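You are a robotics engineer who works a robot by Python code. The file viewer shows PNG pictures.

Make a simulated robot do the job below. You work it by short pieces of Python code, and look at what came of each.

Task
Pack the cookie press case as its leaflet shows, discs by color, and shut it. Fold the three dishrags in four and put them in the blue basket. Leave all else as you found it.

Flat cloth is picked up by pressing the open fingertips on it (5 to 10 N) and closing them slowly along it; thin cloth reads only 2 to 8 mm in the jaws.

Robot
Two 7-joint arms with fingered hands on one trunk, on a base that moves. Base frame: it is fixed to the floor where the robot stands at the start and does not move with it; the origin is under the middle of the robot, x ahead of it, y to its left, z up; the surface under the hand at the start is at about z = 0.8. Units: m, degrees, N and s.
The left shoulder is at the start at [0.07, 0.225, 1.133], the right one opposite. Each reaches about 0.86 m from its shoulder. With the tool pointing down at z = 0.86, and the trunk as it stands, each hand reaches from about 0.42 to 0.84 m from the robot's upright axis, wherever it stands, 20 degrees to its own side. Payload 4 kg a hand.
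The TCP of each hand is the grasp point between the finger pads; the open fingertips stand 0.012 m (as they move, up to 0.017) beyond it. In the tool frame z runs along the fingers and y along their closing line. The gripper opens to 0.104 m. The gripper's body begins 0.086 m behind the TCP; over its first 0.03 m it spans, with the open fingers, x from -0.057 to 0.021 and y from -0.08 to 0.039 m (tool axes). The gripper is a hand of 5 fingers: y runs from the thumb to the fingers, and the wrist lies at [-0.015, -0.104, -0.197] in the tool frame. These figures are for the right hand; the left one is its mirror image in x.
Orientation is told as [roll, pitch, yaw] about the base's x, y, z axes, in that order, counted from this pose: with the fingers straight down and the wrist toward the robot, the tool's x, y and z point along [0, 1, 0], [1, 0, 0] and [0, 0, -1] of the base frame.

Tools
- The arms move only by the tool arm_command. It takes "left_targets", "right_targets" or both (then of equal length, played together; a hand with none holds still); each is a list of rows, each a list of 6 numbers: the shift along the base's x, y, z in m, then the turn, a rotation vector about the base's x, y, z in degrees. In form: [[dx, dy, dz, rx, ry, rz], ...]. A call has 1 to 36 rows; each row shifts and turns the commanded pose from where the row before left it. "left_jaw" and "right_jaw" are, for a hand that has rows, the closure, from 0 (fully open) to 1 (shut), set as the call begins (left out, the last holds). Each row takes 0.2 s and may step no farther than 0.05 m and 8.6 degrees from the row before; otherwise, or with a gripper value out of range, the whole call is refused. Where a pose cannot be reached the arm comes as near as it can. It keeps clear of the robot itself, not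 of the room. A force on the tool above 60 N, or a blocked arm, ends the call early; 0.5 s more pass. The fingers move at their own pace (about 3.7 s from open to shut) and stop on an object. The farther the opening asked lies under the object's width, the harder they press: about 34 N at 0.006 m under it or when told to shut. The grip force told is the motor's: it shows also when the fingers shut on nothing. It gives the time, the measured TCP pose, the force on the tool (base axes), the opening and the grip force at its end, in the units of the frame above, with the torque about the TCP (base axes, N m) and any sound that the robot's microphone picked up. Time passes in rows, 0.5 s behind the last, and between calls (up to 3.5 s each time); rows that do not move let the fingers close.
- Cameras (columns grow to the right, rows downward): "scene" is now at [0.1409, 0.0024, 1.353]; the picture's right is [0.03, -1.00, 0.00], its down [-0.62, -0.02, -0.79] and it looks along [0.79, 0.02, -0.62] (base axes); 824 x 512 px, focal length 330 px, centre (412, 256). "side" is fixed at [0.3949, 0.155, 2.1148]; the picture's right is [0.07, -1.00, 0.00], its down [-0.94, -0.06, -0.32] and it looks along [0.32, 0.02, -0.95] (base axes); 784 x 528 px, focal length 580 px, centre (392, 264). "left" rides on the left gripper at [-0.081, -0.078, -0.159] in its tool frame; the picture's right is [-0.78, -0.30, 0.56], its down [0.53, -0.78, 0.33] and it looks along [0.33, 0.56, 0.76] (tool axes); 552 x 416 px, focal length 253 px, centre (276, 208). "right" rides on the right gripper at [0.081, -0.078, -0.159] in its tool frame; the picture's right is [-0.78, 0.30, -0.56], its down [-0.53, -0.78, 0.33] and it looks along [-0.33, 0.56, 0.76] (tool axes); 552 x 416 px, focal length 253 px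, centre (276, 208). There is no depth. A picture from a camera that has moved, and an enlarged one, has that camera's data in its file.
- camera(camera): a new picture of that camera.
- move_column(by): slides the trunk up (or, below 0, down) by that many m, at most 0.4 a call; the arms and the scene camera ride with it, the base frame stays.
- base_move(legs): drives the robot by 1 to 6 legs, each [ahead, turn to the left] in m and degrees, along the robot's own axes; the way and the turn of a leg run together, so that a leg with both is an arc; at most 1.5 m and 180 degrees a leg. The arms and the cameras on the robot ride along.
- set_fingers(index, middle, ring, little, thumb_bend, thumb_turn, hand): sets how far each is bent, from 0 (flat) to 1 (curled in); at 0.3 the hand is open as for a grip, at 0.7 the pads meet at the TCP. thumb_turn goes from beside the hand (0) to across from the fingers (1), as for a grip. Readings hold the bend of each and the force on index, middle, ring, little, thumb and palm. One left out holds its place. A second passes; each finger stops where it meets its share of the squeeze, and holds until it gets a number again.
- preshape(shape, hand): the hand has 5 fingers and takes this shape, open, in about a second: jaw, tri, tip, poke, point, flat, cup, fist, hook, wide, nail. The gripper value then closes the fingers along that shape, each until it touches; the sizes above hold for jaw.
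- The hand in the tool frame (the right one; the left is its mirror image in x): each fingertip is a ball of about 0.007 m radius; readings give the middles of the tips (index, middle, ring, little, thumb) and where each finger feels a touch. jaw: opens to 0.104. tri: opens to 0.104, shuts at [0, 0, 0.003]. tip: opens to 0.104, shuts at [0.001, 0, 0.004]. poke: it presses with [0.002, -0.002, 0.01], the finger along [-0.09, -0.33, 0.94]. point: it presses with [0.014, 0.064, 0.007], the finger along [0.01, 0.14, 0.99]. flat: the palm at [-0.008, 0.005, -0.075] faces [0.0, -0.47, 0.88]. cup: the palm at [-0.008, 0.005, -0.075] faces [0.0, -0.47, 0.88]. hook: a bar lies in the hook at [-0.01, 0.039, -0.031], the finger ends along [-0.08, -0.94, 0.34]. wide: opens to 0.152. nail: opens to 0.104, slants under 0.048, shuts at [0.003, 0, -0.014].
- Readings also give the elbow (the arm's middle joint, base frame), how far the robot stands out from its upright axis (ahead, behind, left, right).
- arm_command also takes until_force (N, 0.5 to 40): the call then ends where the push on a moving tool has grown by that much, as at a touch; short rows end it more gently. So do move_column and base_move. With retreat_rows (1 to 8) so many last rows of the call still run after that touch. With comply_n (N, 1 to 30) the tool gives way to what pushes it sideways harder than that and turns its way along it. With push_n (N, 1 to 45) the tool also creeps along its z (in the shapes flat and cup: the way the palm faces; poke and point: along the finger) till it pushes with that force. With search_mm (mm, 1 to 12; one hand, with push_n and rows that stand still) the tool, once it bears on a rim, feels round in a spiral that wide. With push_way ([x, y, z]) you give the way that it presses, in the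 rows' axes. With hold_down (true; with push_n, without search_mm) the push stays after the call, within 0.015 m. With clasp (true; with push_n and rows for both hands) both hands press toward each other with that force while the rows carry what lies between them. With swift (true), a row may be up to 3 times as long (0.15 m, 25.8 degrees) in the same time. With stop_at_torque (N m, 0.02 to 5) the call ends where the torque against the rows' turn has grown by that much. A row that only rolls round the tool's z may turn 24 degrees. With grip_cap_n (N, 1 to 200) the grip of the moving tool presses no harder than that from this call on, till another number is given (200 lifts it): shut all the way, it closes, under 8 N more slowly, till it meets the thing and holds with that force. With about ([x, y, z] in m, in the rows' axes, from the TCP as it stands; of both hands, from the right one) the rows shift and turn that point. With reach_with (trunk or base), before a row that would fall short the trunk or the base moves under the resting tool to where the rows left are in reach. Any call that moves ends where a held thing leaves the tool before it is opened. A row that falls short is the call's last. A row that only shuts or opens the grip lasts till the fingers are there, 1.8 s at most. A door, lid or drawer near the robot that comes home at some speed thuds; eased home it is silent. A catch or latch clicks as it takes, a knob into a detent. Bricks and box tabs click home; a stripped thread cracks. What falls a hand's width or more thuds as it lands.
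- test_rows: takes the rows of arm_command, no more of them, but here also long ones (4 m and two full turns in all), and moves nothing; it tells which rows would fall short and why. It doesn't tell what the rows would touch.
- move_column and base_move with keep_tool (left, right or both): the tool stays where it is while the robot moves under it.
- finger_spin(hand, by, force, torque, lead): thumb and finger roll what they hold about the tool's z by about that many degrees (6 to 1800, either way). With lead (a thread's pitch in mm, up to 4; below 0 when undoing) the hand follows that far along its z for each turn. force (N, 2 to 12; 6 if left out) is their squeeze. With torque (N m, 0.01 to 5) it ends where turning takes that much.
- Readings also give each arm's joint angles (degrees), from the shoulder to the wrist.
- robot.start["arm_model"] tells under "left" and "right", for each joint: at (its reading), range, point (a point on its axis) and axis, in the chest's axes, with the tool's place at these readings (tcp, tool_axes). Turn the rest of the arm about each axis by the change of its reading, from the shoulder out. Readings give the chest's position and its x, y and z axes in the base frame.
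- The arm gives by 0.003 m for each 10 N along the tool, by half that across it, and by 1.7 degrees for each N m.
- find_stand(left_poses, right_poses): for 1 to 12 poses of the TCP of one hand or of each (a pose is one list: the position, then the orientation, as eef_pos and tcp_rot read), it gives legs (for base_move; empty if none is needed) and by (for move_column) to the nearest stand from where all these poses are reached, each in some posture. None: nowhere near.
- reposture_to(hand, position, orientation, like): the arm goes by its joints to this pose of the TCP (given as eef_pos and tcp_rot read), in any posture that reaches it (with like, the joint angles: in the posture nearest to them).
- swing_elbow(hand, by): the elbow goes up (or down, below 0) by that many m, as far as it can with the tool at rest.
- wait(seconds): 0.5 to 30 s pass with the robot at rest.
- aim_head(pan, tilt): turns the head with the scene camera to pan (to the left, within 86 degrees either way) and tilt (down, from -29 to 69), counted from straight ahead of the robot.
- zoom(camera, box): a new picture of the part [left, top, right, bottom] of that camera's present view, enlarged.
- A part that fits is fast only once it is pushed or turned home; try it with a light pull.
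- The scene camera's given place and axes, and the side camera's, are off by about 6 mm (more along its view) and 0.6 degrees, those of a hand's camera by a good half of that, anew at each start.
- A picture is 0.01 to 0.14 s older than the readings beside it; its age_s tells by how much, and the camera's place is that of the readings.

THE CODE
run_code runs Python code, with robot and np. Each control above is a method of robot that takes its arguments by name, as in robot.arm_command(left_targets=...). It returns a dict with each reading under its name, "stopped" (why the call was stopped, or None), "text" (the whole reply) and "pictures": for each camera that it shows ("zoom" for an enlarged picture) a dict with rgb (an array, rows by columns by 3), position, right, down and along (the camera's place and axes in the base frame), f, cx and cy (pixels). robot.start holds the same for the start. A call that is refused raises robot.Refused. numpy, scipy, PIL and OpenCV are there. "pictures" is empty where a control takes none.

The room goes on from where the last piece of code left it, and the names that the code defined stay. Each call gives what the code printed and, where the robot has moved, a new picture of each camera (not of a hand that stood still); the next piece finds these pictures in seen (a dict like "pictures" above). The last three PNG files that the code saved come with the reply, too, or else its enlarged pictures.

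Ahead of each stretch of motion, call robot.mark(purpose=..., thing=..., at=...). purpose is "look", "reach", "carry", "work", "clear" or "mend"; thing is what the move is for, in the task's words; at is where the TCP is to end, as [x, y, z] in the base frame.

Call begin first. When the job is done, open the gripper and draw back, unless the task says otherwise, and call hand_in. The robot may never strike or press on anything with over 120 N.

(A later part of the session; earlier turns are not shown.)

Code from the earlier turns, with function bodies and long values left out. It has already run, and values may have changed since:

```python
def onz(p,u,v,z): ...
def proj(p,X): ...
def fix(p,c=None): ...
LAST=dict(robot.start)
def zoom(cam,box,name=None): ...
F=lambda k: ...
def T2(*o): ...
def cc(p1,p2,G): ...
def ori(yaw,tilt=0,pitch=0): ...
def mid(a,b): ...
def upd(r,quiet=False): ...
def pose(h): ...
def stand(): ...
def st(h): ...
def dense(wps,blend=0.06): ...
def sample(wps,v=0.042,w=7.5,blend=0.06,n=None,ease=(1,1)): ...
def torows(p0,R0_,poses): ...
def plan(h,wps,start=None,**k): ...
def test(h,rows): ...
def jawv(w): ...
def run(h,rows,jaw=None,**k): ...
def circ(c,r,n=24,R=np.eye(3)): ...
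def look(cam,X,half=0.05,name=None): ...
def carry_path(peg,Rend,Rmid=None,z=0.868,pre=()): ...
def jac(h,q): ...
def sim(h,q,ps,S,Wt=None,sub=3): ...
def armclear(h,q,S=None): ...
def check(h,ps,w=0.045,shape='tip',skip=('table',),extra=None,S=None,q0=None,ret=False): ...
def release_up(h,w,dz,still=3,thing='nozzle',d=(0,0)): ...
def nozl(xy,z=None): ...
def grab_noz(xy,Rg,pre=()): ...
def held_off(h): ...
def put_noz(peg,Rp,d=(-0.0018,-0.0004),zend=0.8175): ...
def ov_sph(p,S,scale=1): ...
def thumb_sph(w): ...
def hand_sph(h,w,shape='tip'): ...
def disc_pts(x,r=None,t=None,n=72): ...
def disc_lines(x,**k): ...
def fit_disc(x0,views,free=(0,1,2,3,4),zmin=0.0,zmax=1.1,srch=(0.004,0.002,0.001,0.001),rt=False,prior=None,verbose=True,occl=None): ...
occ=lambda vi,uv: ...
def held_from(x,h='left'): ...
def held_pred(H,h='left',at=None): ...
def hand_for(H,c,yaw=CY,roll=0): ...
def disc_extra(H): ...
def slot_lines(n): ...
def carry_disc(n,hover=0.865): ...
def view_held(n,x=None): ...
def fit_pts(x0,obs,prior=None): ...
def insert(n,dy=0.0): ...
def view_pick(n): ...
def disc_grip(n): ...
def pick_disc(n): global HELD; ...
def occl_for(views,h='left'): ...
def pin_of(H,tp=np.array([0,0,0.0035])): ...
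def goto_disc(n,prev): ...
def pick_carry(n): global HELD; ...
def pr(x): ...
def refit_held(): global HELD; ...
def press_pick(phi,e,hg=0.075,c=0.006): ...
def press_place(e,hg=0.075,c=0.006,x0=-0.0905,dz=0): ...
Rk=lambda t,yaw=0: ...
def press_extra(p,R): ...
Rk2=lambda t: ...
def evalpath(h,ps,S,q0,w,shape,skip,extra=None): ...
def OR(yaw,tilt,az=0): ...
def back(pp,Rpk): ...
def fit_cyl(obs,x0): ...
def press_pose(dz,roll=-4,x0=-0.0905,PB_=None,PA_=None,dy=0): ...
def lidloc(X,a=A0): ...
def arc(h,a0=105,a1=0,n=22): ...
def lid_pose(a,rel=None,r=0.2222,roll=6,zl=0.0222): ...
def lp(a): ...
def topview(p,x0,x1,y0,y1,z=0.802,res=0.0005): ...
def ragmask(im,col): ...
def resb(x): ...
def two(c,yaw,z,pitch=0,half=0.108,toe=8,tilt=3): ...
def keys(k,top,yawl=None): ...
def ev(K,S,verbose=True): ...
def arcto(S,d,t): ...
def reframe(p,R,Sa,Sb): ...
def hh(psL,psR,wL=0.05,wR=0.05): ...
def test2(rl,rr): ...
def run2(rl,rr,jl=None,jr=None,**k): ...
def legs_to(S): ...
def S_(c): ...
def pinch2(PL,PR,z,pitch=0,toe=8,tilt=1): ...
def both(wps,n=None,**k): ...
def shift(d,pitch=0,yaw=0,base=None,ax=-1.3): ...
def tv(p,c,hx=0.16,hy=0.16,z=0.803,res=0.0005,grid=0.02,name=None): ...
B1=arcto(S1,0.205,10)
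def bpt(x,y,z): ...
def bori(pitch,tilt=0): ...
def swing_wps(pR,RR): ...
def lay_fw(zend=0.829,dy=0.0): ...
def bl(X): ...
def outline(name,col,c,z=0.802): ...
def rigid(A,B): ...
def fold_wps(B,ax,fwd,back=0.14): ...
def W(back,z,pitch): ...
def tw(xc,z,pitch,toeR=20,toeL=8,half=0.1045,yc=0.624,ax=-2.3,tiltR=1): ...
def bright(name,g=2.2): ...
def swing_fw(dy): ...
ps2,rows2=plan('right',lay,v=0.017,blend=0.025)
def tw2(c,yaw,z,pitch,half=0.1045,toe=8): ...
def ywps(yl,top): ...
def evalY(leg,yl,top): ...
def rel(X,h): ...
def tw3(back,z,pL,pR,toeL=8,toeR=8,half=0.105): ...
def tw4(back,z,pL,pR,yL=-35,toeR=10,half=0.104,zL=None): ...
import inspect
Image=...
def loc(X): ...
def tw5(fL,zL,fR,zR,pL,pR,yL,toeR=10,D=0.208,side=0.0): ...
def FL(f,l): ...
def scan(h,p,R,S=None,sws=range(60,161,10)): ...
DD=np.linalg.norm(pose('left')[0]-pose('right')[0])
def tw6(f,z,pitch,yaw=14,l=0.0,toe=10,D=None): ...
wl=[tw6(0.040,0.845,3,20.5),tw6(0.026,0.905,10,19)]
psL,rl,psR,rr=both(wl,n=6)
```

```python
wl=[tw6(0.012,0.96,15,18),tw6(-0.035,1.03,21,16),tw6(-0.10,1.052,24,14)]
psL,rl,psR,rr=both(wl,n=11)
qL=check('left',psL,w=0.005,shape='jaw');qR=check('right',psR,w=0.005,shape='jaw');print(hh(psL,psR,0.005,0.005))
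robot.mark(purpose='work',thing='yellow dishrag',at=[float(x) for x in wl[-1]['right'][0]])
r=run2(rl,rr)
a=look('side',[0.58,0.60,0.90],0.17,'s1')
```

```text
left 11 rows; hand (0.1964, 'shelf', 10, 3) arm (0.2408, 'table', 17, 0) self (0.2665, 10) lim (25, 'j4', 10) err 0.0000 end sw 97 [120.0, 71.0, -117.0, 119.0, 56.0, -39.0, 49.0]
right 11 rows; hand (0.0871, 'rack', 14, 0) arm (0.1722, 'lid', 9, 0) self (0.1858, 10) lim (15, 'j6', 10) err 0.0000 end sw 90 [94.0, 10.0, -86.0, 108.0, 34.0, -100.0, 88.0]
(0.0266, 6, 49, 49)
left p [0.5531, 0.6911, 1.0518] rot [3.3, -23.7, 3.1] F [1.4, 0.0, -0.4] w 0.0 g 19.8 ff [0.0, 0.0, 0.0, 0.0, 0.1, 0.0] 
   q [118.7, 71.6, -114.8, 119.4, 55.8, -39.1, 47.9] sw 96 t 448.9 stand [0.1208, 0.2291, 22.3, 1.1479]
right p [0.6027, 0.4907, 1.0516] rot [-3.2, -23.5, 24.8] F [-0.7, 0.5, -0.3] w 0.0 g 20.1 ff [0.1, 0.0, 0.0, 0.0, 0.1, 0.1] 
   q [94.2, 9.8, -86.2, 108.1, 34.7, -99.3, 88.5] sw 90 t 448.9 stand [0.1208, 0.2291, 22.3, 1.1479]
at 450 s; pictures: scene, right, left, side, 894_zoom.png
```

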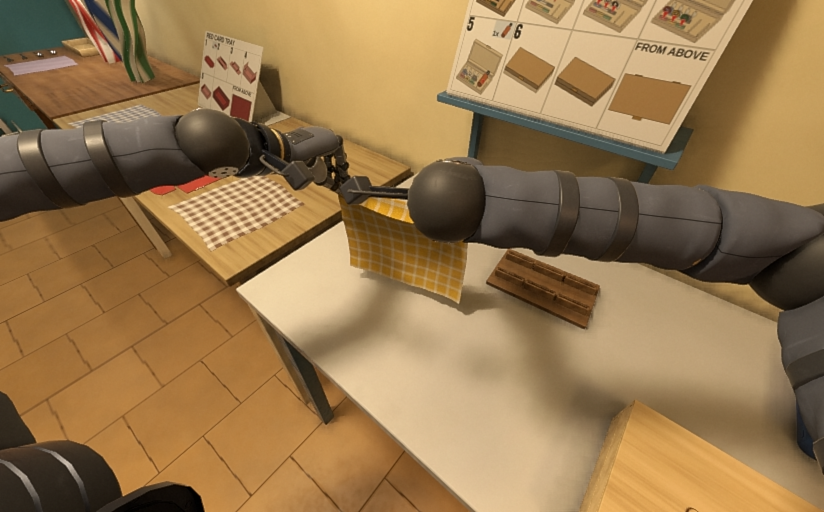

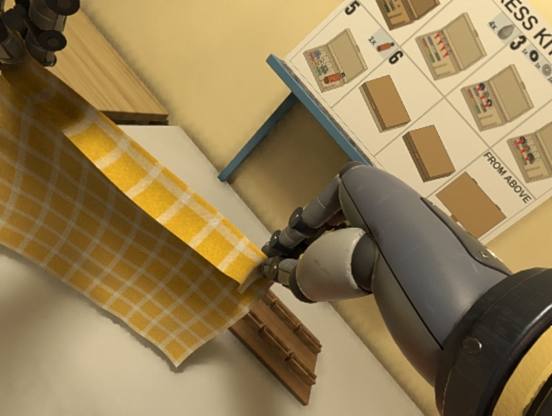

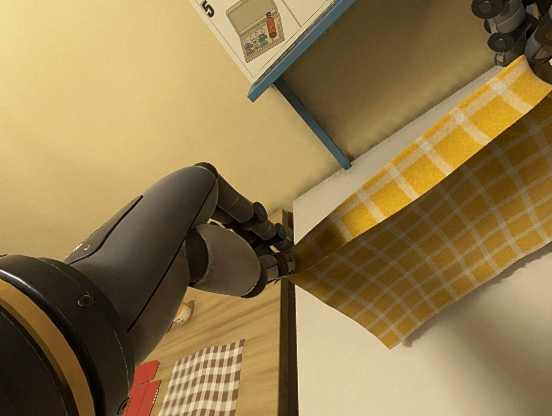

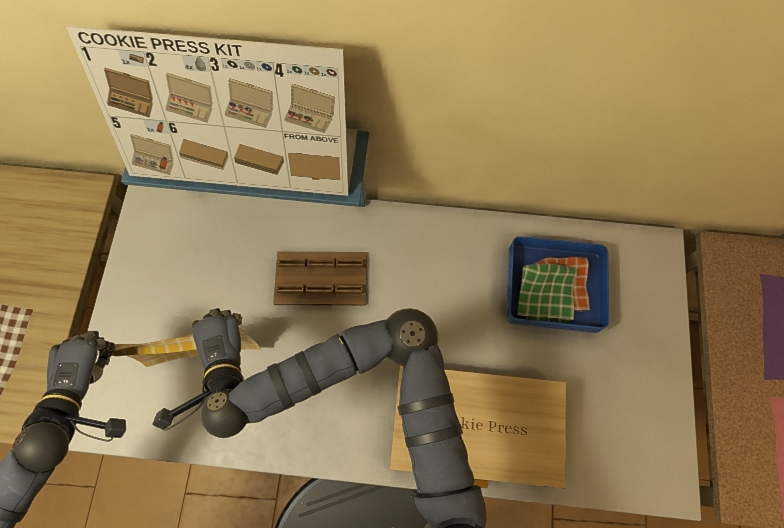

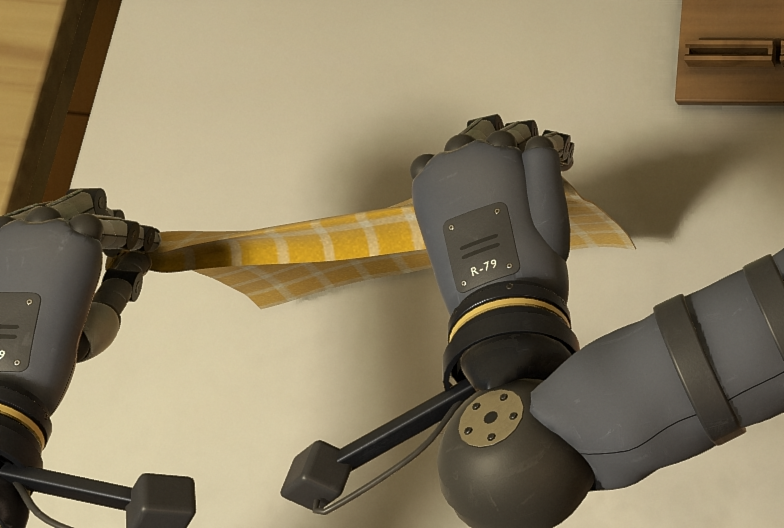

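```python
b=zoom('left',[330,270,470,375],'l1'); c=zoom('right',[110,290,250,395],'r1')
pl=proj(F('l1'),onz(fix(dict(seen['left'],cam='left')),390,349,0.82)); pr=proj(F('r1'),onz(fix(dict(seen['right'],cam='right')),177,368,0.82))
print(pl,pr)
X,e=T2(('s1',260,308),('l1',*pl)); print('BL',loc(X),e)
X,e=T2(('s1',635,248),('r1',*pr)); print('BR',loc(X),e)
```

```text
[236.771  312.3536] [264.4499 308.8017]
BL [-0.0972  0.1142  0.8442] [0.0007 0.0007]
BR [-0.1017 -0.1365  0.8411] [0.0022 0.0022]
at 450 s; pictures: 896_zoom.png, 897_zoom.png
```

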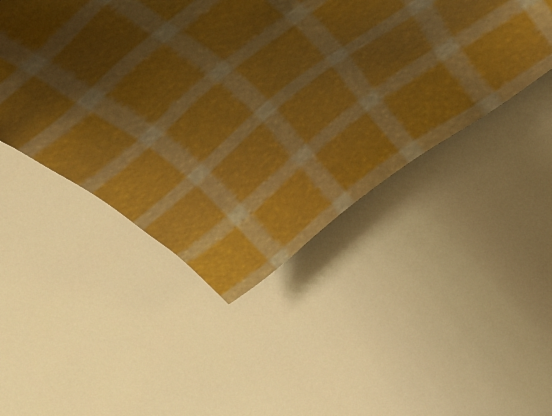

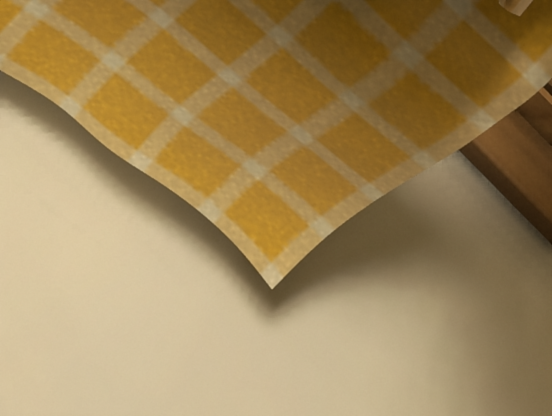

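```python
X,e=T2(('s1',260,308),('l1',229,303)); print('BL',loc(X),e)
X,e=T2(('s1',635,248),('r1',272,289)); print('BR',loc(X),e)
wl=[tw6(-0.098,1.022,22),tw6(-0.065,0.985,18),tw6(-0.005,0.925,10),tw6(0.0,0.905,8)]
psL,rl,psR,rr=both(wl,n=12)
qL=check('left',psL,w=0.005,shape='jaw');qR=check('right',psR,w=0.005,shape='jaw');print(hh(psL,psR,0.005,0.005))
robot.mark(purpose='work',thing='yellow dishrag',at=[float(x) for x in wl[-1]['right'][0]])
r=run2(rl,rr)
a=look('side',[0.63,0.60,0.82],0.16,'s1')
```

```text
BL [-0.0984  0.1121  0.852 ] [0.0002 0.0002]
BR [-0.0999 -0.1359  0.8435] [0.0003 0.0003]
left 12 rows; hand (0.2092, 'shelf', 38, 10) arm (0.2442, 'table', 17, 11) self (0.2683, 0) lim (25, 'j4', 0) err 0.0000 end sw 113 [103.0, 47.0, -122.0, 86.0, 75.0, -28.0, 35.0]
right 12 rows; hand (0.0823, 'rack', 14, 11) arm (0.1726, 'lid', 7, 11) self (0.1887, 0) lim (16, 'j6', 0) err 0.0000 end sw 86 [82.0, 9.0, -90.0, 80.0, 39.0, -74.0, 77.0]
(0.0268, 3, 49, 49)
left p [0.6501, 0.7134, 0.9042] rot [0.2, -7.9, 3.7] F [-1.3, 1.2, 0.5] w 0.0 g 19.8 ff [0.0, 0.0, 0.0, 0.1, 0.0, 0.0] 
   q [104.1, 46.4, -122.9, 86.4, 75.8, -27.1, 35.1] sw 113 t 453.1 stand [0.1211, 0.2291, 22.3, 1.1479]
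right p [0.7004, 0.5159, 0.9041] rot [-0.3, -7.8, 24.1] F [-1.2, 0.9, -1.3] w 0.0 g 19.9 ff [0.0, 0.0, 0.0, 0.1, 0.0, 0.0] 
   q [82.1, 9.4, -90.2, 80.3, 39.1, -73.8, 76.8] sw 86 t 453.1 stand [0.1211, 0.2291, 22.3, 1.1479]
at 453 s; pictures: scene, right, left, side, 900_zoom.png
```

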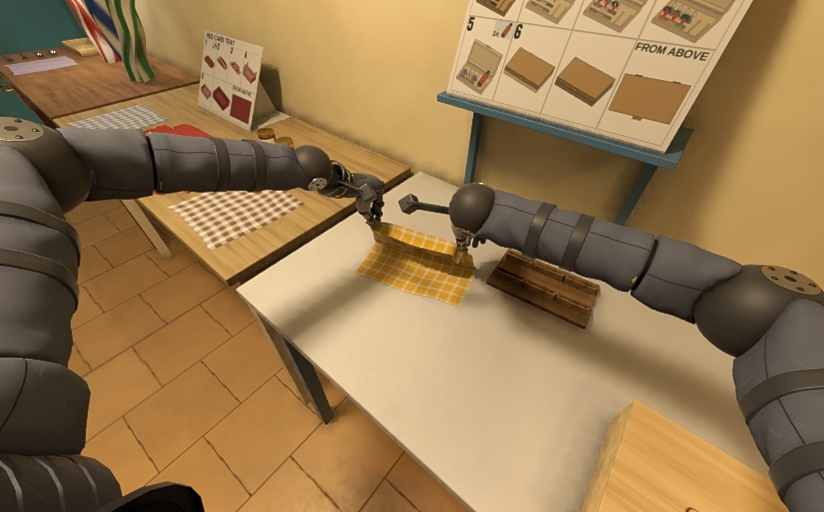

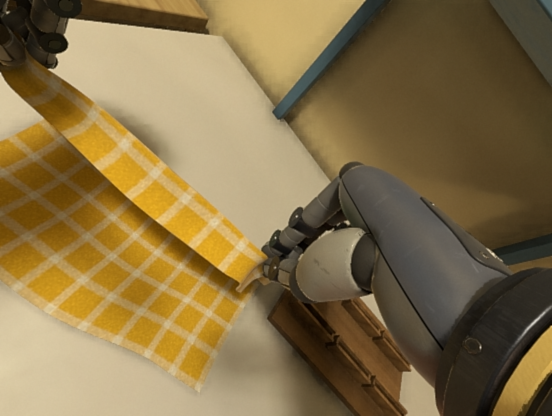

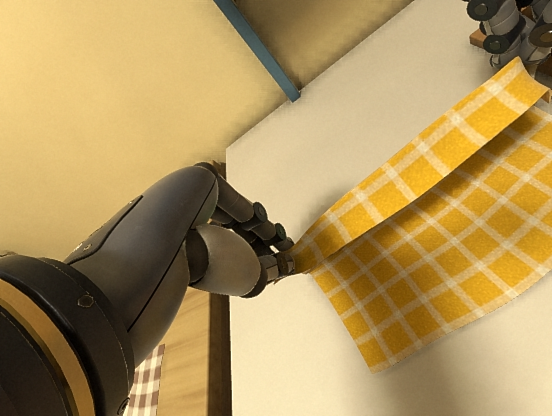

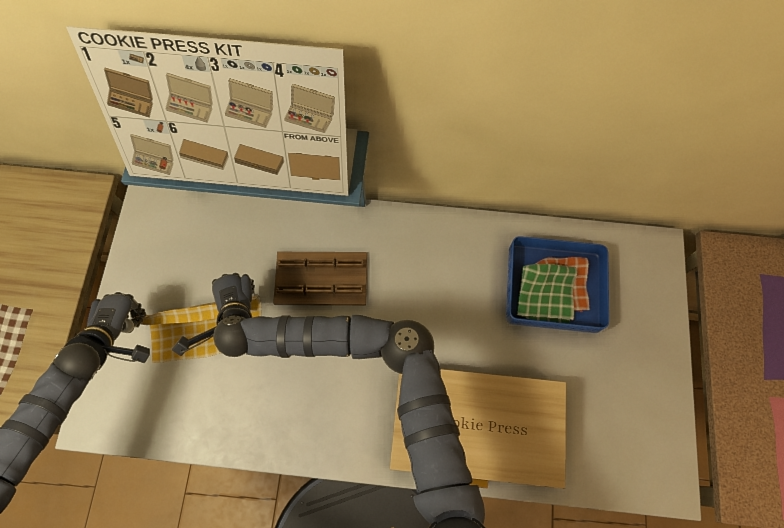

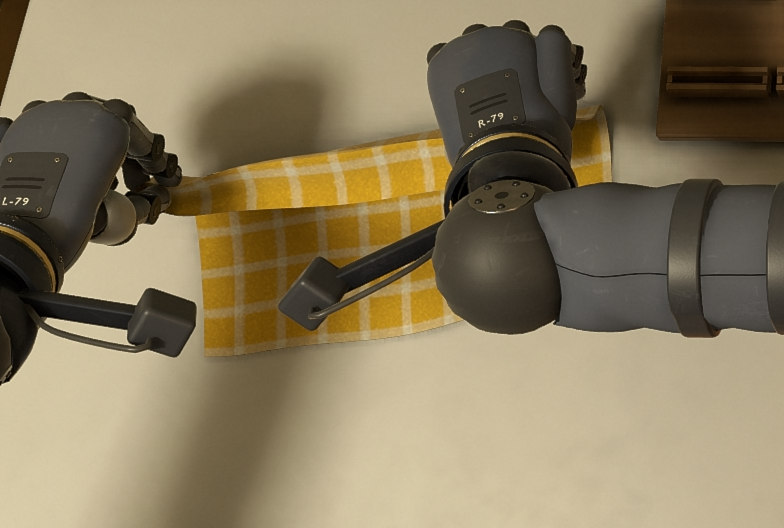

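```python
b=zoom('left',[260,220,520,416],'l1'); c=zoom('right',[60,220,320,416],'r1')
for px in [(205,357),(300,346),(400,335),(455,323),(197,217),(610,180),(604,108)]: print(px,loc(onz(F('s1'),*px,0.803)))
L_=fix(dict(seen['left'],cam='left')); R_=fix(dict(seen['right'],cam='right'))
for px in [(373,372),(335,305),(440,335),(520,293)]: print('L',px,loc(onz(L_,*px,0.803)))
for px in [(198,392),(222,345),(240,310),(120,346),(50,314)]: print('R',px,loc(onz(R_,*px,0.803)))
```

```text
(205, 357) [-0.0803  0.1166  0.803 ]
(300, 346) [-0.0837  0.0596  0.803 ]
(400, 335) [-0.0876 -0.0005  0.803 ]
(455, 323) [-0.0861 -0.034   0.803 ]
(197, 217) [0.0077 0.1178 0.803 ]
(610, 180) [-0.0135 -0.136   0.803 ]
(604, 108) [ 0.0335 -0.1371  0.803 ]
L (373, 372) [-0.0793  0.1142  0.803 ]
L (335, 305) [-0.0167  0.1134  0.803 ]
L (440, 335) [-0.0827  0.0526  0.803 ]
L (520, 293) [-0.0872 -0.0089  0.803 ]
R (198, 392) [-0.0813 -0.1338  0.803 ]
R (222, 345) [-0.0421 -0.1342  0.803 ]
R (240, 310) [-0.0054 -0.1347  0.803 ]
R (120, 346) [-0.0828 -0.0599  0.803 ]
R (50, 314) [-0.0884 -0.0077  0.803 ]
at 453 s; pictures: 902_zoom.png, 903_zoom.png
```

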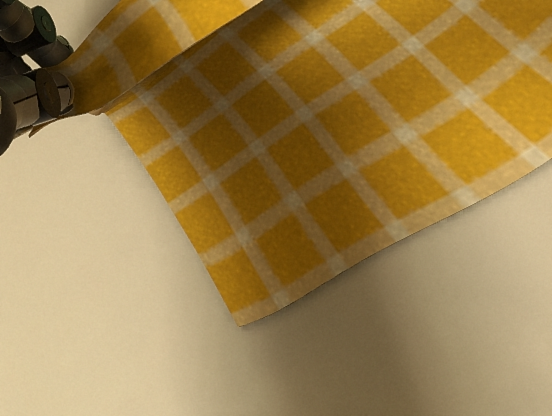

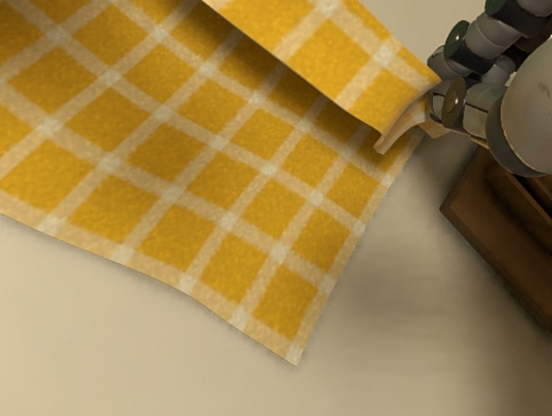

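```python
wl=[tw6(0.006,0.884,7,l=-0.005),tw6(-0.022,0.860,5,l=-0.008),tw6(-0.039,0.835,3,l=-0.009),tw6(-0.040,0.825,2,l=-0.009)]
psL,rl,psR,rr=both(wl,n=9)
qL=check('left',psL,w=0.005,shape='jaw');qR=check('right',psR,w=0.005,shape='jaw');print(hh(psL,psR,0.005,0.005))
robot.mark(purpose='work',thing='yellow dishrag',at=[float(x) for x in wl[-1]['right'][0]])
r=run2(rl,rr)
a=look('side',[0.64,0.60,0.82],0.14,'s1')
b=zoom('left',[240,100,552,335],'l1'); c=zoom('right',[0,100,310,335],'r1')
```

```text
left 9 rows; hand (0.2098, 'shelf', 38, 0) arm (0.1764, 'table', 17, 8) self (0.3041, 2) lim (22, 'j3', 8) err 0.0000 end sw 116 [98.0, 46.0, -125.0, 89.0, 68.0, -26.0, 43.0]
right 9 rows; hand (0.0335, 'rack', 22, 8) arm (0.1299, 'lid', 9, 8) self (0.2337, 8) lim (32, 'j2', 0) err 0.0000 end sw 85 [75.0, 11.0, -93.0, 83.0, 38.0, -72.0, 81.0]
(0.0268, 2, 49, 49)
left p [0.6133, 0.6969, 0.8251] rot [-0.2, -2.0, 4.3] F [-2.0, -0.3, 0.8] w 0.0 g 19.8 ff [0.1, 0.0, 0.1, 0.1, 0.0, 0.1] 
   q [95.2, 47.2, -121.3, 88.8, 66.2, -28.5, 42.5] sw 113 t 455.7 stand [0.1209, 0.2288, 22.3, 1.1488]
right p [0.6628, 0.4967, 0.825] rot [0.3, -2.3, 24.1] F [-0.1, 0.9, -0.6] w 0.0 g 20.3 ff [0.1, 0.0, 0.0, 0.1, 0.1, 0.0] 
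   q [74.4, 10.7, -92.2, 83.1, 36.4, -72.9, 80.3] sw 84 t 455.7 stand [0.1209, 0.2288, 22.3, 1.1488]
at 458 s; pictures: scene, right, left, side, 906_zoom.png, 907_zoom.png, 908_zoom.png
```

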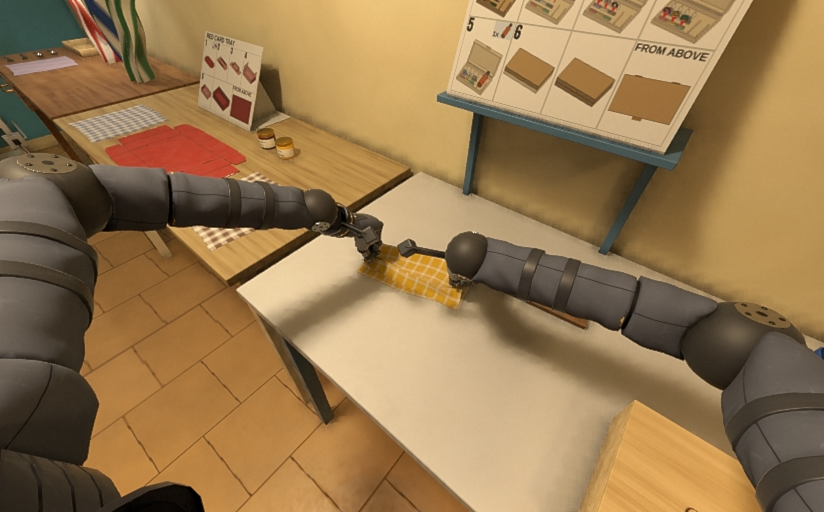

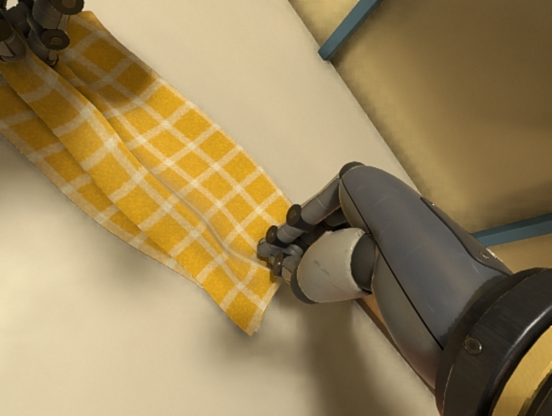

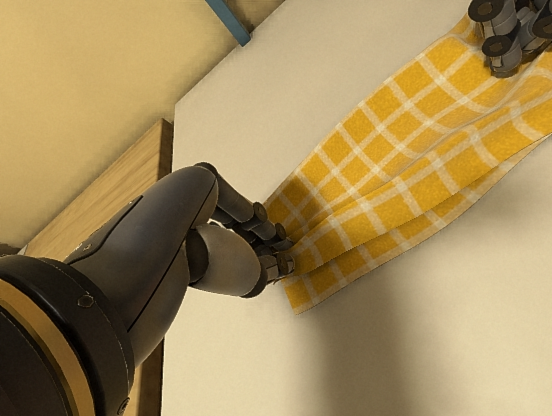

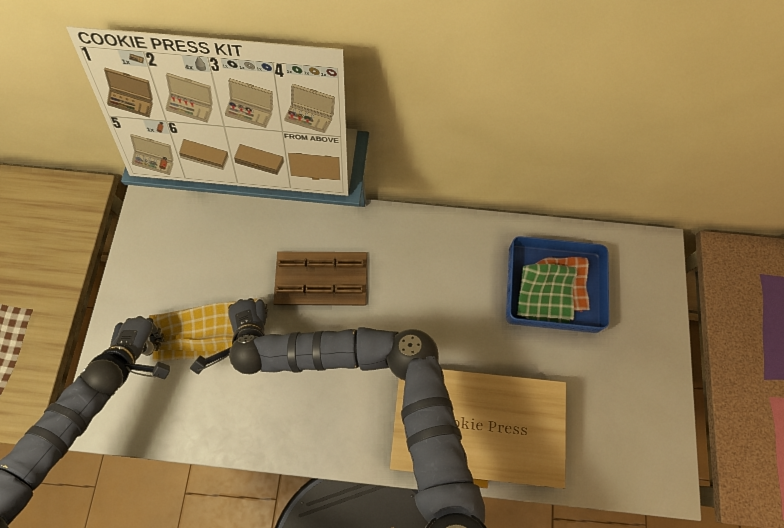

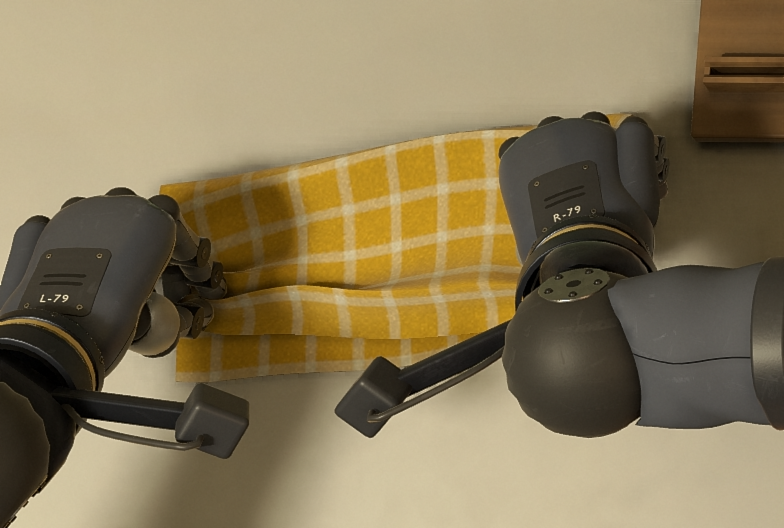

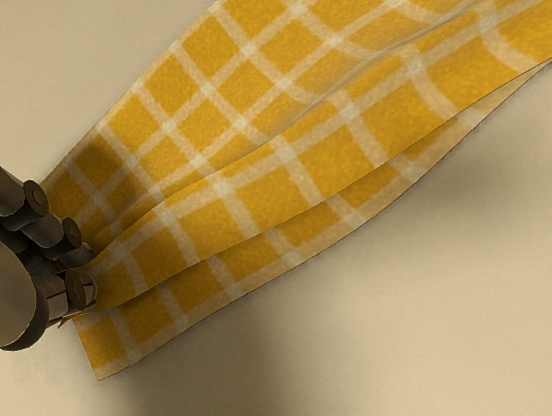

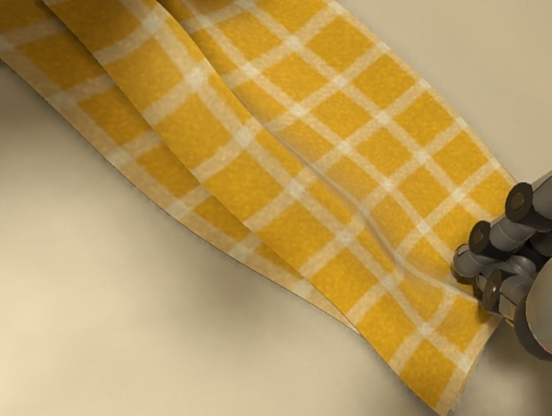

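```python
cur={h:pose(h) for h in ('left','right')}
dz=[0.0003,0.0003,0.001,0.003,0.006,0.011,0.014,0.010]
rows=[[0,0,z,0,0,0] for z in dz]
robot.mark(purpose='clear',thing='yellow dishrag',at=[float(x) for x in cur['right'][0]+[0,0,sum(dz)]])
r=run2(rows,rows,jawv(0.05),jawv(0.058))
a=look('side',[0.64,0.60,0.82],0.14,'s1')
b=zoom('left',[240,100,552,400],'l1'); c=zoom('right',[0,100,310,400],'r1')
```

```text
left p [0.6133, 0.697, 0.8706] rot [-0.2, -2.0, 4.2] F [0.4, 1.1, -0.6] w 0.0499 g 0.1 ff [0.1, 0.0, 0.0, 0.0, 0.0, 0.1] 
   q [100.3, 49.1, -120.0, 91.6, 72.2, -33.1, 37.8] sw 111 t 461.5 stand [0.1207, 0.229, 22.3, 1.1481]
right p [0.6627, 0.4976, 0.8716] rot [0.4, -2.4, 24.2] F [-0.1, -0.1, -2.1] w 0.0576 g 0.1 ff [0.0, 0.1, 0.0, 0.1, 0.0, 0.0] 
   q [78.9, 11.4, -90.1, 85.9, 40.8, -76.5, 78.8] sw 84 t 461.5 stand [0.1207, 0.229, 22.3, 1.1481]
at 462 s; pictures: scene, right, left, side, 912_zoom.png, 913_zoom.png, 914_zoom.png
```

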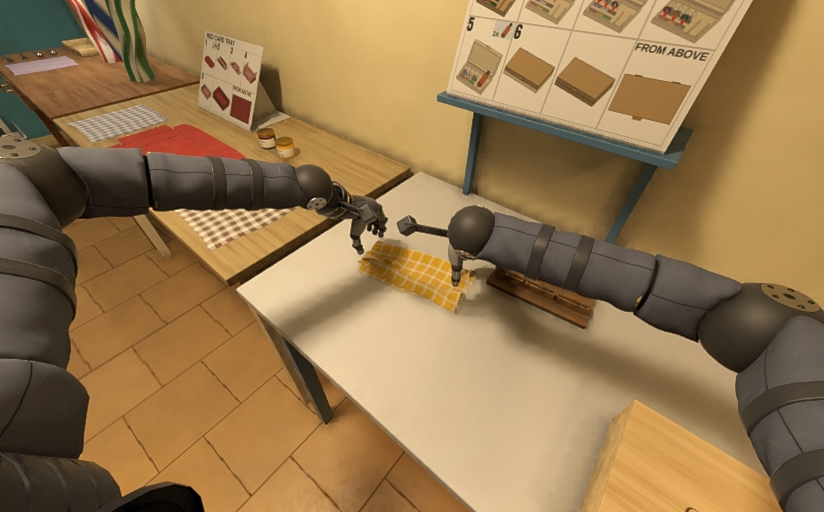

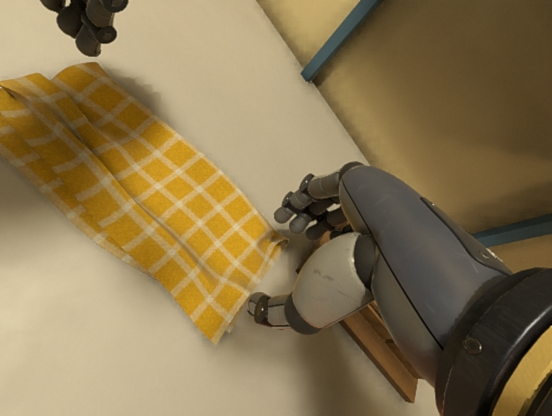

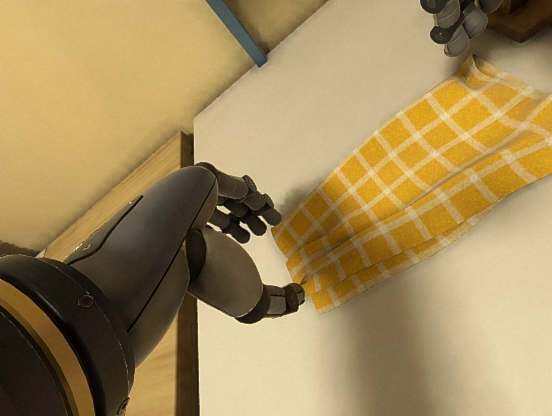

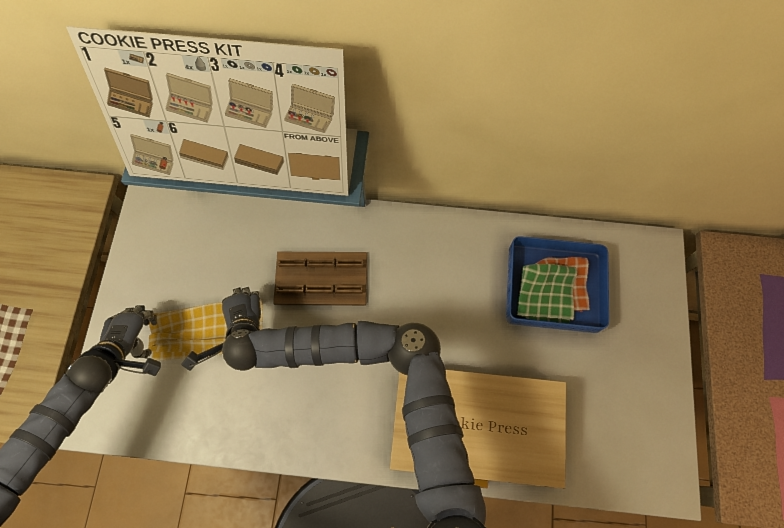

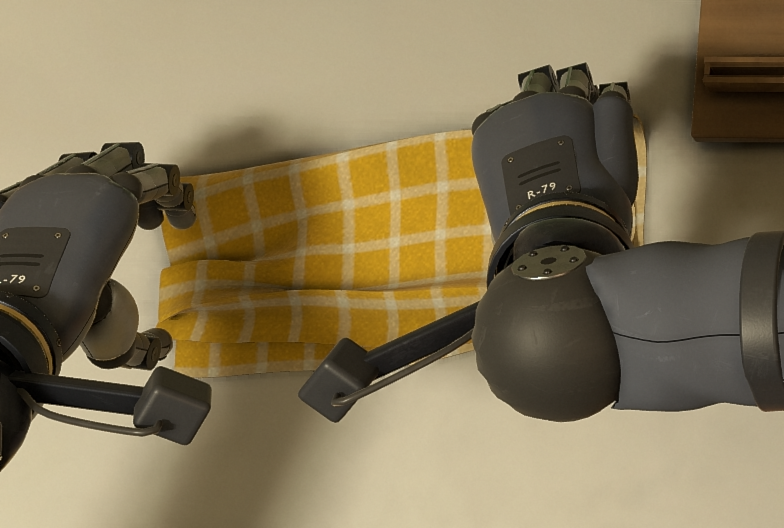

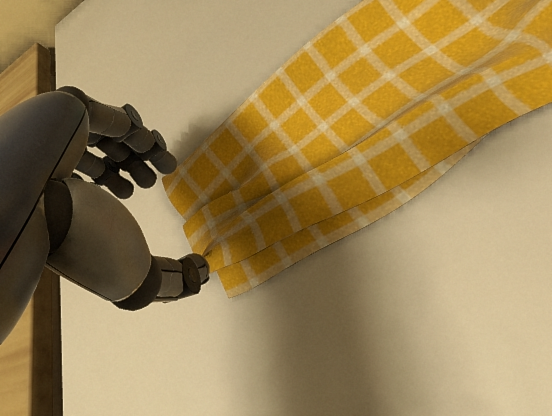

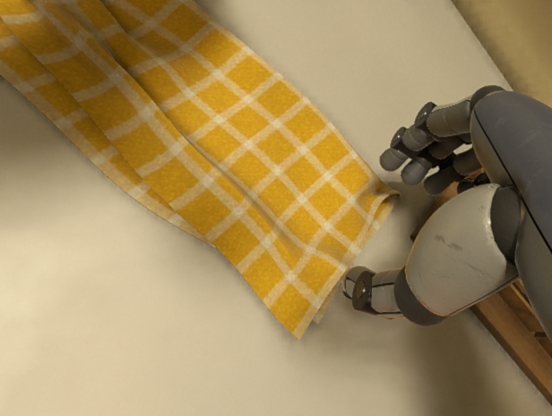

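```python
im=tv(F('s1'),[0.655,0.60],0.10,0.16,z=0.806,res=0.0004,name='y5.png')
a=zoom('right',[0,40,150,200],'r2'); bright('r2',1.5).resize((828,624),Image.LANCZOS).save('r2.png')
for px in [(176,381),(172,342),(160,300),(160,186),(260,166),(350,150),(450,131),(645,150),(645,230),(300,373),(300,344),(470,352)]: print(px,loc(onz(F('s1'),*px,0.806)))
for px in [(300,340),(318,322),(398,194),(340,290),(215,248),(300,98)]: print('R',px,loc(onz(F('r1'),*px,0.806)))
```

```text
top-left 0.76 0.76 res 0.0004
(176, 381) [-0.0767  0.1146  0.806 ]
(172, 342) [-0.0555  0.1158  0.806 ]
(160, 300) [-0.0317  0.1212  0.806 ]
(160, 186) [0.0312 0.1186 0.806 ]
(260, 166) [0.033  0.0647 0.806 ]
(350, 150) [0.0335 0.016  0.806 ]
(450, 131) [ 0.0347 -0.0385  0.806 ]
(645, 150) [ 0.0054 -0.1421  0.806 ]
(645, 230) [-0.0389 -0.1375  0.806 ]
(300, 373) [-0.0839  0.0499  0.806 ]
(300, 344) [-0.0684  0.049   0.806 ]
(470, 352) [-0.0885 -0.0394  0.806 ]
R (300, 340) [-0.1006 -0.127   0.806 ]
R (318, 322) [-0.087  -0.1316  0.806 ]
R (398, 194) [ 0.0267 -0.1398  0.806 ]
R (340, 290) [-0.0636 -0.1344  0.806 ]
R (215, 248) [-0.0873 -0.0551  0.806 ]
R (300, 98) [ 0.0333 -0.0305  0.806 ]
at 462 s; pictures: y5.png, r2.png
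```

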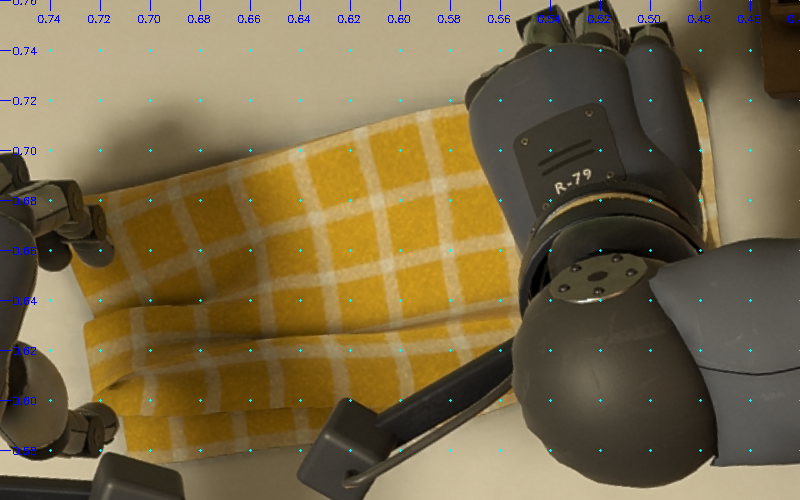

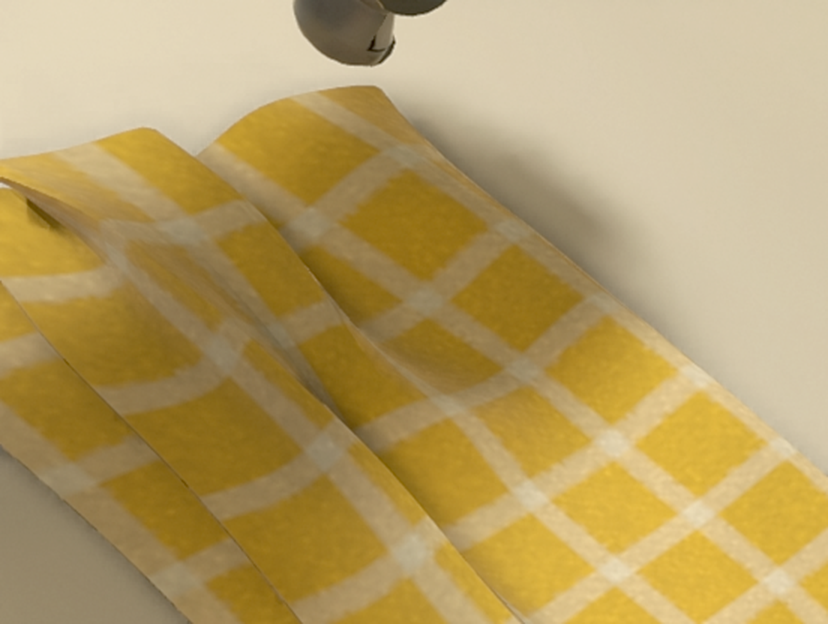

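```python
M2=FL(-0.027,-0.0045)
hovR=(np.append(M2,0.838),ori(104,-1,0.3))
wR=[(np.append(FL(-0.035,-0.075),0.878),ori(55,-1,2)),(np.append(FL(-0.028,-0.015),0.865),ori(96,-1,1)),hovR]
wL=[(np.append(FL(-0.07,0.15),0.92),ori(6,1,12)),(np.append(FL(-0.14,0.19),0.96),ori(14,0,28))]
n=14
psR,rr=plan('right',wR,n=n); psL,rl=plan('left',wL,n=10)
psL=list(psL)+[psL[-1]]*(n-10); rl=np.vstack([rl,np.zeros((n-10,6))])
qL=check('left',psL,w=0.05,shape='jaw');qR=check('right',psR,w=0.058,shape='jaw');print(hh(psL,psR,0.05,0.058))
print(np.linalg.norm(rr[:,3:],axis=1).max())
r=robot.test_rows(left_targets=rl.tolist(),right_targets=rr.tolist()); print(r['text'][:600])
ps2,_=plan('right',[(np.append(M2,0.812),hovR[1]),(np.append(M2,0.965),hovR[1])],start=hovR); q2=check('right',ps2,w=0.058,shape='jaw',q0=qR)
```

```text
left 14 rows; hand (0.2522, 'shelf', 38, 0) arm (0.2249, 'table', 17, 0) self (0.2729, 9) lim (23, 'j4', 13) err 0.0000 end sw 97 [100.0, 87.0, -113.0, 121.0, 26.0, -29.0, 66.0]
right 14 rows; hand (0.0576, 'rack', 14, 0) arm (0.1383, 'shelf', 17, 13) self (0.1956, 13) lim (10, 'j2', 13) err 0.0000 end sw 70 [75.0, -13.0, -76.0, 24.0, 99.0, -60.0, -54.0]
(0.033, 0, 49, 49)
Traceback (most recent call last):
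  File "code230", line 10, in <module>
    print(np.linalg.norm(rr[:,3:],axis=1).max())
                         ~~^^^^^^
TypeError: list indices must be integers or slices, not tuple
at 462 s; pictures: none, as the robot has not moved
```

```python
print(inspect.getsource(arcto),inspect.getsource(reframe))
Sn=stand(); print(Sn,B1)
for leg in [(0.14,-5),(0.14,0),(0.10,0),(0.07,3)]:
    S2=[float(x) for x in arcto(Sn,*leg)]; print('leg',leg,np.round(S2,3))
    scan('right',np.append(M2,0.812),hovR[1],S=S2,sws=[60,80,100])
    scan('right',np.append(M2,0.965),hovR[1],S=S2,sws=[60,80,100])
```

```text
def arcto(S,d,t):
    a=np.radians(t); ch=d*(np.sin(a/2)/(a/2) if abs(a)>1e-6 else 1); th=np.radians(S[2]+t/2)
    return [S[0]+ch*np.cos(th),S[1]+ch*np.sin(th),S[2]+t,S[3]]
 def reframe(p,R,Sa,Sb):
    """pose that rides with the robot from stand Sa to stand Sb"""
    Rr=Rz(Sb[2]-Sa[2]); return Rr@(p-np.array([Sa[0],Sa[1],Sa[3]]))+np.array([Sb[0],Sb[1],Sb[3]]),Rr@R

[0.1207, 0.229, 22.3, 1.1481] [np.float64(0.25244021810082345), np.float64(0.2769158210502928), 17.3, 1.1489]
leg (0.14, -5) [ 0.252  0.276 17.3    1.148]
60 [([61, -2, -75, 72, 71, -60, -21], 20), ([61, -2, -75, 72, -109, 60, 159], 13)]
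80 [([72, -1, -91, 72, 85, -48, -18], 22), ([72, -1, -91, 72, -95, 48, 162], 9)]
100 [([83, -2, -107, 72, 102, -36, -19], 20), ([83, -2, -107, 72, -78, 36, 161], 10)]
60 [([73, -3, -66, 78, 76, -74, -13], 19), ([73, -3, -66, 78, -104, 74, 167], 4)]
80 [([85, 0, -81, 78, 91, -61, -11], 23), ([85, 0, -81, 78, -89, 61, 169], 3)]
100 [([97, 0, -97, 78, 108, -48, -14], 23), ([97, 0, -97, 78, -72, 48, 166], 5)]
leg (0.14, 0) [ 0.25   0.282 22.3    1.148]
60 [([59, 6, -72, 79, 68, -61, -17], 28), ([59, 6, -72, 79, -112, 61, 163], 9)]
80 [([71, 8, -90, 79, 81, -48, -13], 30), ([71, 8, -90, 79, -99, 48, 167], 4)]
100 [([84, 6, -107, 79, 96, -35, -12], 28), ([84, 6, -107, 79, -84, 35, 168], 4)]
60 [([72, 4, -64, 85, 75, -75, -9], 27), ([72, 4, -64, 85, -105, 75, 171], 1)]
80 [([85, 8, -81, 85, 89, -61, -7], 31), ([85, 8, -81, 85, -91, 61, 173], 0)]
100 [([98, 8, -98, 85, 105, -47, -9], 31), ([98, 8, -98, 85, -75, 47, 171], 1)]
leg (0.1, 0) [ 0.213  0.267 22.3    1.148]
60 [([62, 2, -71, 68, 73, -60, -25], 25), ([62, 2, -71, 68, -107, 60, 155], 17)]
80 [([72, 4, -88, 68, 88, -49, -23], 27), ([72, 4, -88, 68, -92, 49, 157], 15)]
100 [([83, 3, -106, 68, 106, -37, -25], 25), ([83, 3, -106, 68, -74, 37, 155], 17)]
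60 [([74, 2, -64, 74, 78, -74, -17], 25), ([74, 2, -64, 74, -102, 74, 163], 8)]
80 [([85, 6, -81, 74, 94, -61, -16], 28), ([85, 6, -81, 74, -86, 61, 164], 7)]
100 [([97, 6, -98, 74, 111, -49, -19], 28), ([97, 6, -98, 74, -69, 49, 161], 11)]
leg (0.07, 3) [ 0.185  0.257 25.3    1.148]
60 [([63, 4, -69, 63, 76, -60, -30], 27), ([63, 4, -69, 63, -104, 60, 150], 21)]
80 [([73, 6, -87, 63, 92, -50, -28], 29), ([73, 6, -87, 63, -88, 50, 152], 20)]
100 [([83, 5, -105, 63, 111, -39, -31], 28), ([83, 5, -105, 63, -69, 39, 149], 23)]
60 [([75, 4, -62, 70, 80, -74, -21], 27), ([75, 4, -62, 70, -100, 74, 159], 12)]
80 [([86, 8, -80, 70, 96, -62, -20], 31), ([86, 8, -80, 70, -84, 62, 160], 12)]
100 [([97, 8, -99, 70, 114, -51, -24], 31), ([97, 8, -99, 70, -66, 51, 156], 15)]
at 462 s; pictures: none, as the robot has not moved
```

```python
S2=[float(x) for x in arcto(Sn,0.14,-5)]
preR=reframe(np.append(FL(-0.035,-0.015),0.885),ori(102,-1,1),S2,Sn); print(preR[0])
wR=[(np.array([0.60,0.53,0.89]),ori(60,-1,2)),preR]
wL=[(np.append(FL(-0.075,0.17),0.925),ori(8,1,12)),(np.append(FL(-0.14,0.225),0.96),ori(22,0,28))]
n=14
psR,rr=plan('right',wR,n=n); psL,rl=plan('left',wL,n=9)
psL=list(psL)+[psL[-1]]*(n-9); rl=np.vstack([rl,np.zeros((n-9,6))]); rr=np.array(rr)
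qL=check('left',psL,w=0.05,shape='jaw');qR=check('right',psR,w=0.058,shape='jaw');print(hh(psL,psR,0.05,0.058))
print(np.linalg.norm(rr[:,3:],axis=1).max(),np.linalg.norm(rl[:,3:],axis=1).max())
aL=reframe(*psL[-1],Sn,S2); aR=reframe(*psR[-1],Sn,S2); print(aL[0],aR[0])
check('left',[aL],w=0.05,shape='jaw',S=S2,q0=qL)
ps2,_=plan('right',[hovR,(np.append(M2,0.812),hovR[1]),(np.append(M2,0.965),hovR[1])],start=aR); q2=check('right',ps2,w=0.058,shape='jaw',S=S2,q0=qR)
print(hh([aL]*len(ps2),ps2,0.05,0.058))
ps3,_=plan('right',swing_fw(-0.015),start=ps2[-1]); q3=check('right',ps3,w=0.01,shape='jaw',S=S2,q0=q2)
r=robot.test_rows(left_targets=rl.tolist(),right_targets=rr.tolist()); print(r['text'][:300])
```

```text
[0.484  0.5776 0.885 ]
left 14 rows; hand (0.2532, 'shelf', 38, 0) arm (0.2257, 'table', 17, 0) self (0.2924, 8) lim (24, 'j4', 13) err 0.0000 end sw 97 [101.0, 88.0, -113.0, 120.0, 23.0, -34.0, 72.0]
right 14 rows; hand (0.0592, 'rack', 14, 0) arm (0.1548, 'lid', 9, 0) self (0.2256, 13) lim (26, 'j2', 13) err 0.0000 end sw 83 [79.0, 3.0, -89.0, 82.0, 85.0, -52.0, -8.0]
(0.0351, 0, 49, 49)
6.8448311620939934 5.44775763788491
[0.6647 0.813  0.96  ] [0.6447 0.592  0.885 ]
left 1 rows; hand (0.2038, 'shelf', 3, 0) arm (0.2431, 'table', 17, 0) self (0.2924, 0) lim (24, 'j4', 0) err 0.0000 end sw 97 [101.0, 88.0, -113.0, 120.0, 23.0, -34.0, 72.0]
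right 7 rows; hand (0.1238, 'rack', 30, 1) arm (0.1206, 'shelf', 9, 5) self (0.2149, 2) lim (23, 'j2', 2) err 0.0000 end sw 82 [86.0, 0.0, -83.0, 78.0, 93.0, -60.0, -11.0]
(0.0796, 6, 49, 6)
right 23 rows; hand (0.0865, 'shelf', 24, 10) arm (0.1138, 'shelf', 10, 1) self (0.1631, 10) lim (10, 'j4', 12) err 0.0000 end sw 86 [90.0, 124.0, -84.0, 114.0, 89.0, -73.0, 10.0]
every row is in reach
left fingertips at the last pose, as now bent (base frame): [[0.515, 0.805, 0.971], [0.509, 0.821, 0.971], [0.501, 0.836, 0.974], [0.492, 0.847, 0.986], [0.459, 0.789, 0.942]]
right fingertips at the last pose, as now bent (base frame): [[0.468, 0.61, 0.881], [0.484, 0.615, 0.8
at 462 s; pictures: scene, side
```

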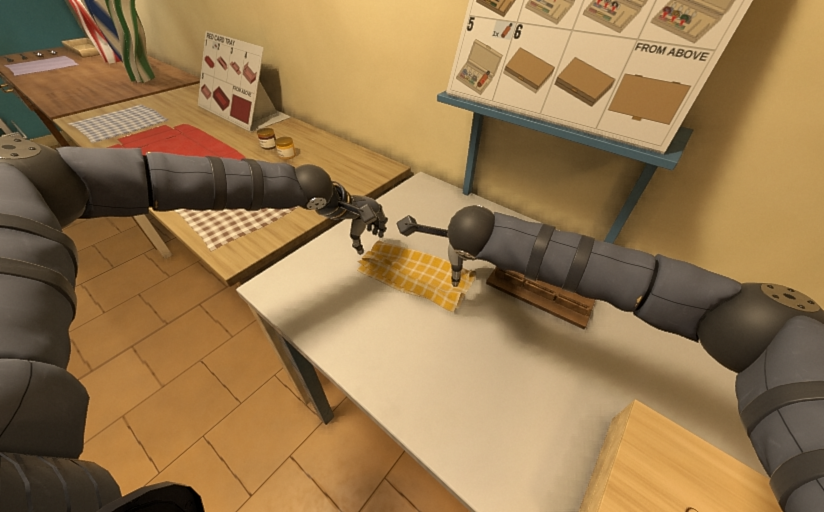

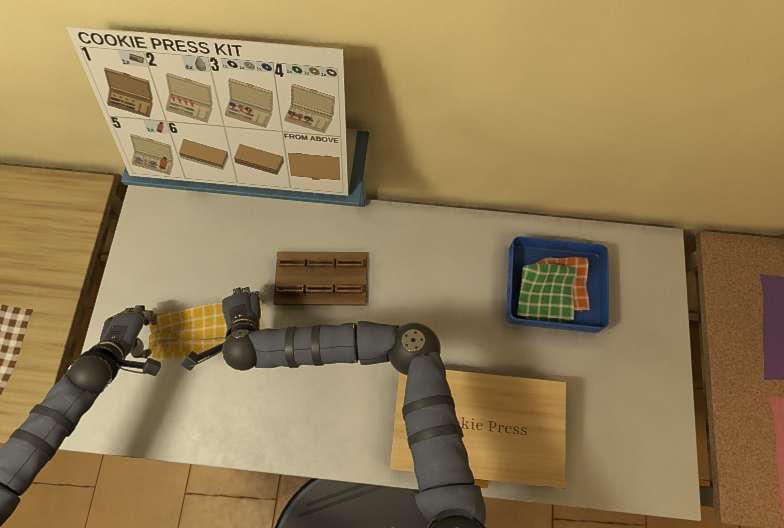

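```python
robot.mark(purpose='reach',thing='yellow dishrag, second fold',at=[float(M2[0]),float(M2[1]),0.8125])
r=run2(rl,rr)
a=look('side',[0.65,0.60,0.81],0.13,'s1')
im=tv(F('s1'),[0.655,0.60],0.11,0.16,z=0.806,res=0.0004,name='y6.png')
```

```text
left p [0.4852, 0.799, 0.9603] rot [-0.2, -28.1, 21.9] F [0.5, -0.3, 0.4] w 0.0499 g 0.0 ff [0.0, 0.0, 0.0, 0.1, 0.1, 0.1] 
   q [100.0, 87.7, -112.6, 120.0, 22.9, -33.5, 71.6] sw 97 t 464.7 stand [0.1208, 0.2293, 22.3, 1.1489]
right p [0.4841, 0.5776, 0.8849] rot [1.3, -0.6, 106.9] F [-0.8, 1.2, -1.0] w 0.0576 g 0.1 ff [0.0, 0.1, 0.0, 0.1, 0.1, 0.0] 
   q [79.0, 3.1, -88.1, 81.3, 85.3, -52.4, -8.2] sw 82 t 464.7 stand [0.1208, 0.2293, 22.3, 1.1489]
top-left 0.76 0.76 res 0.0004
at 465 s; pictures: scene, right, left, side, y6.png
```

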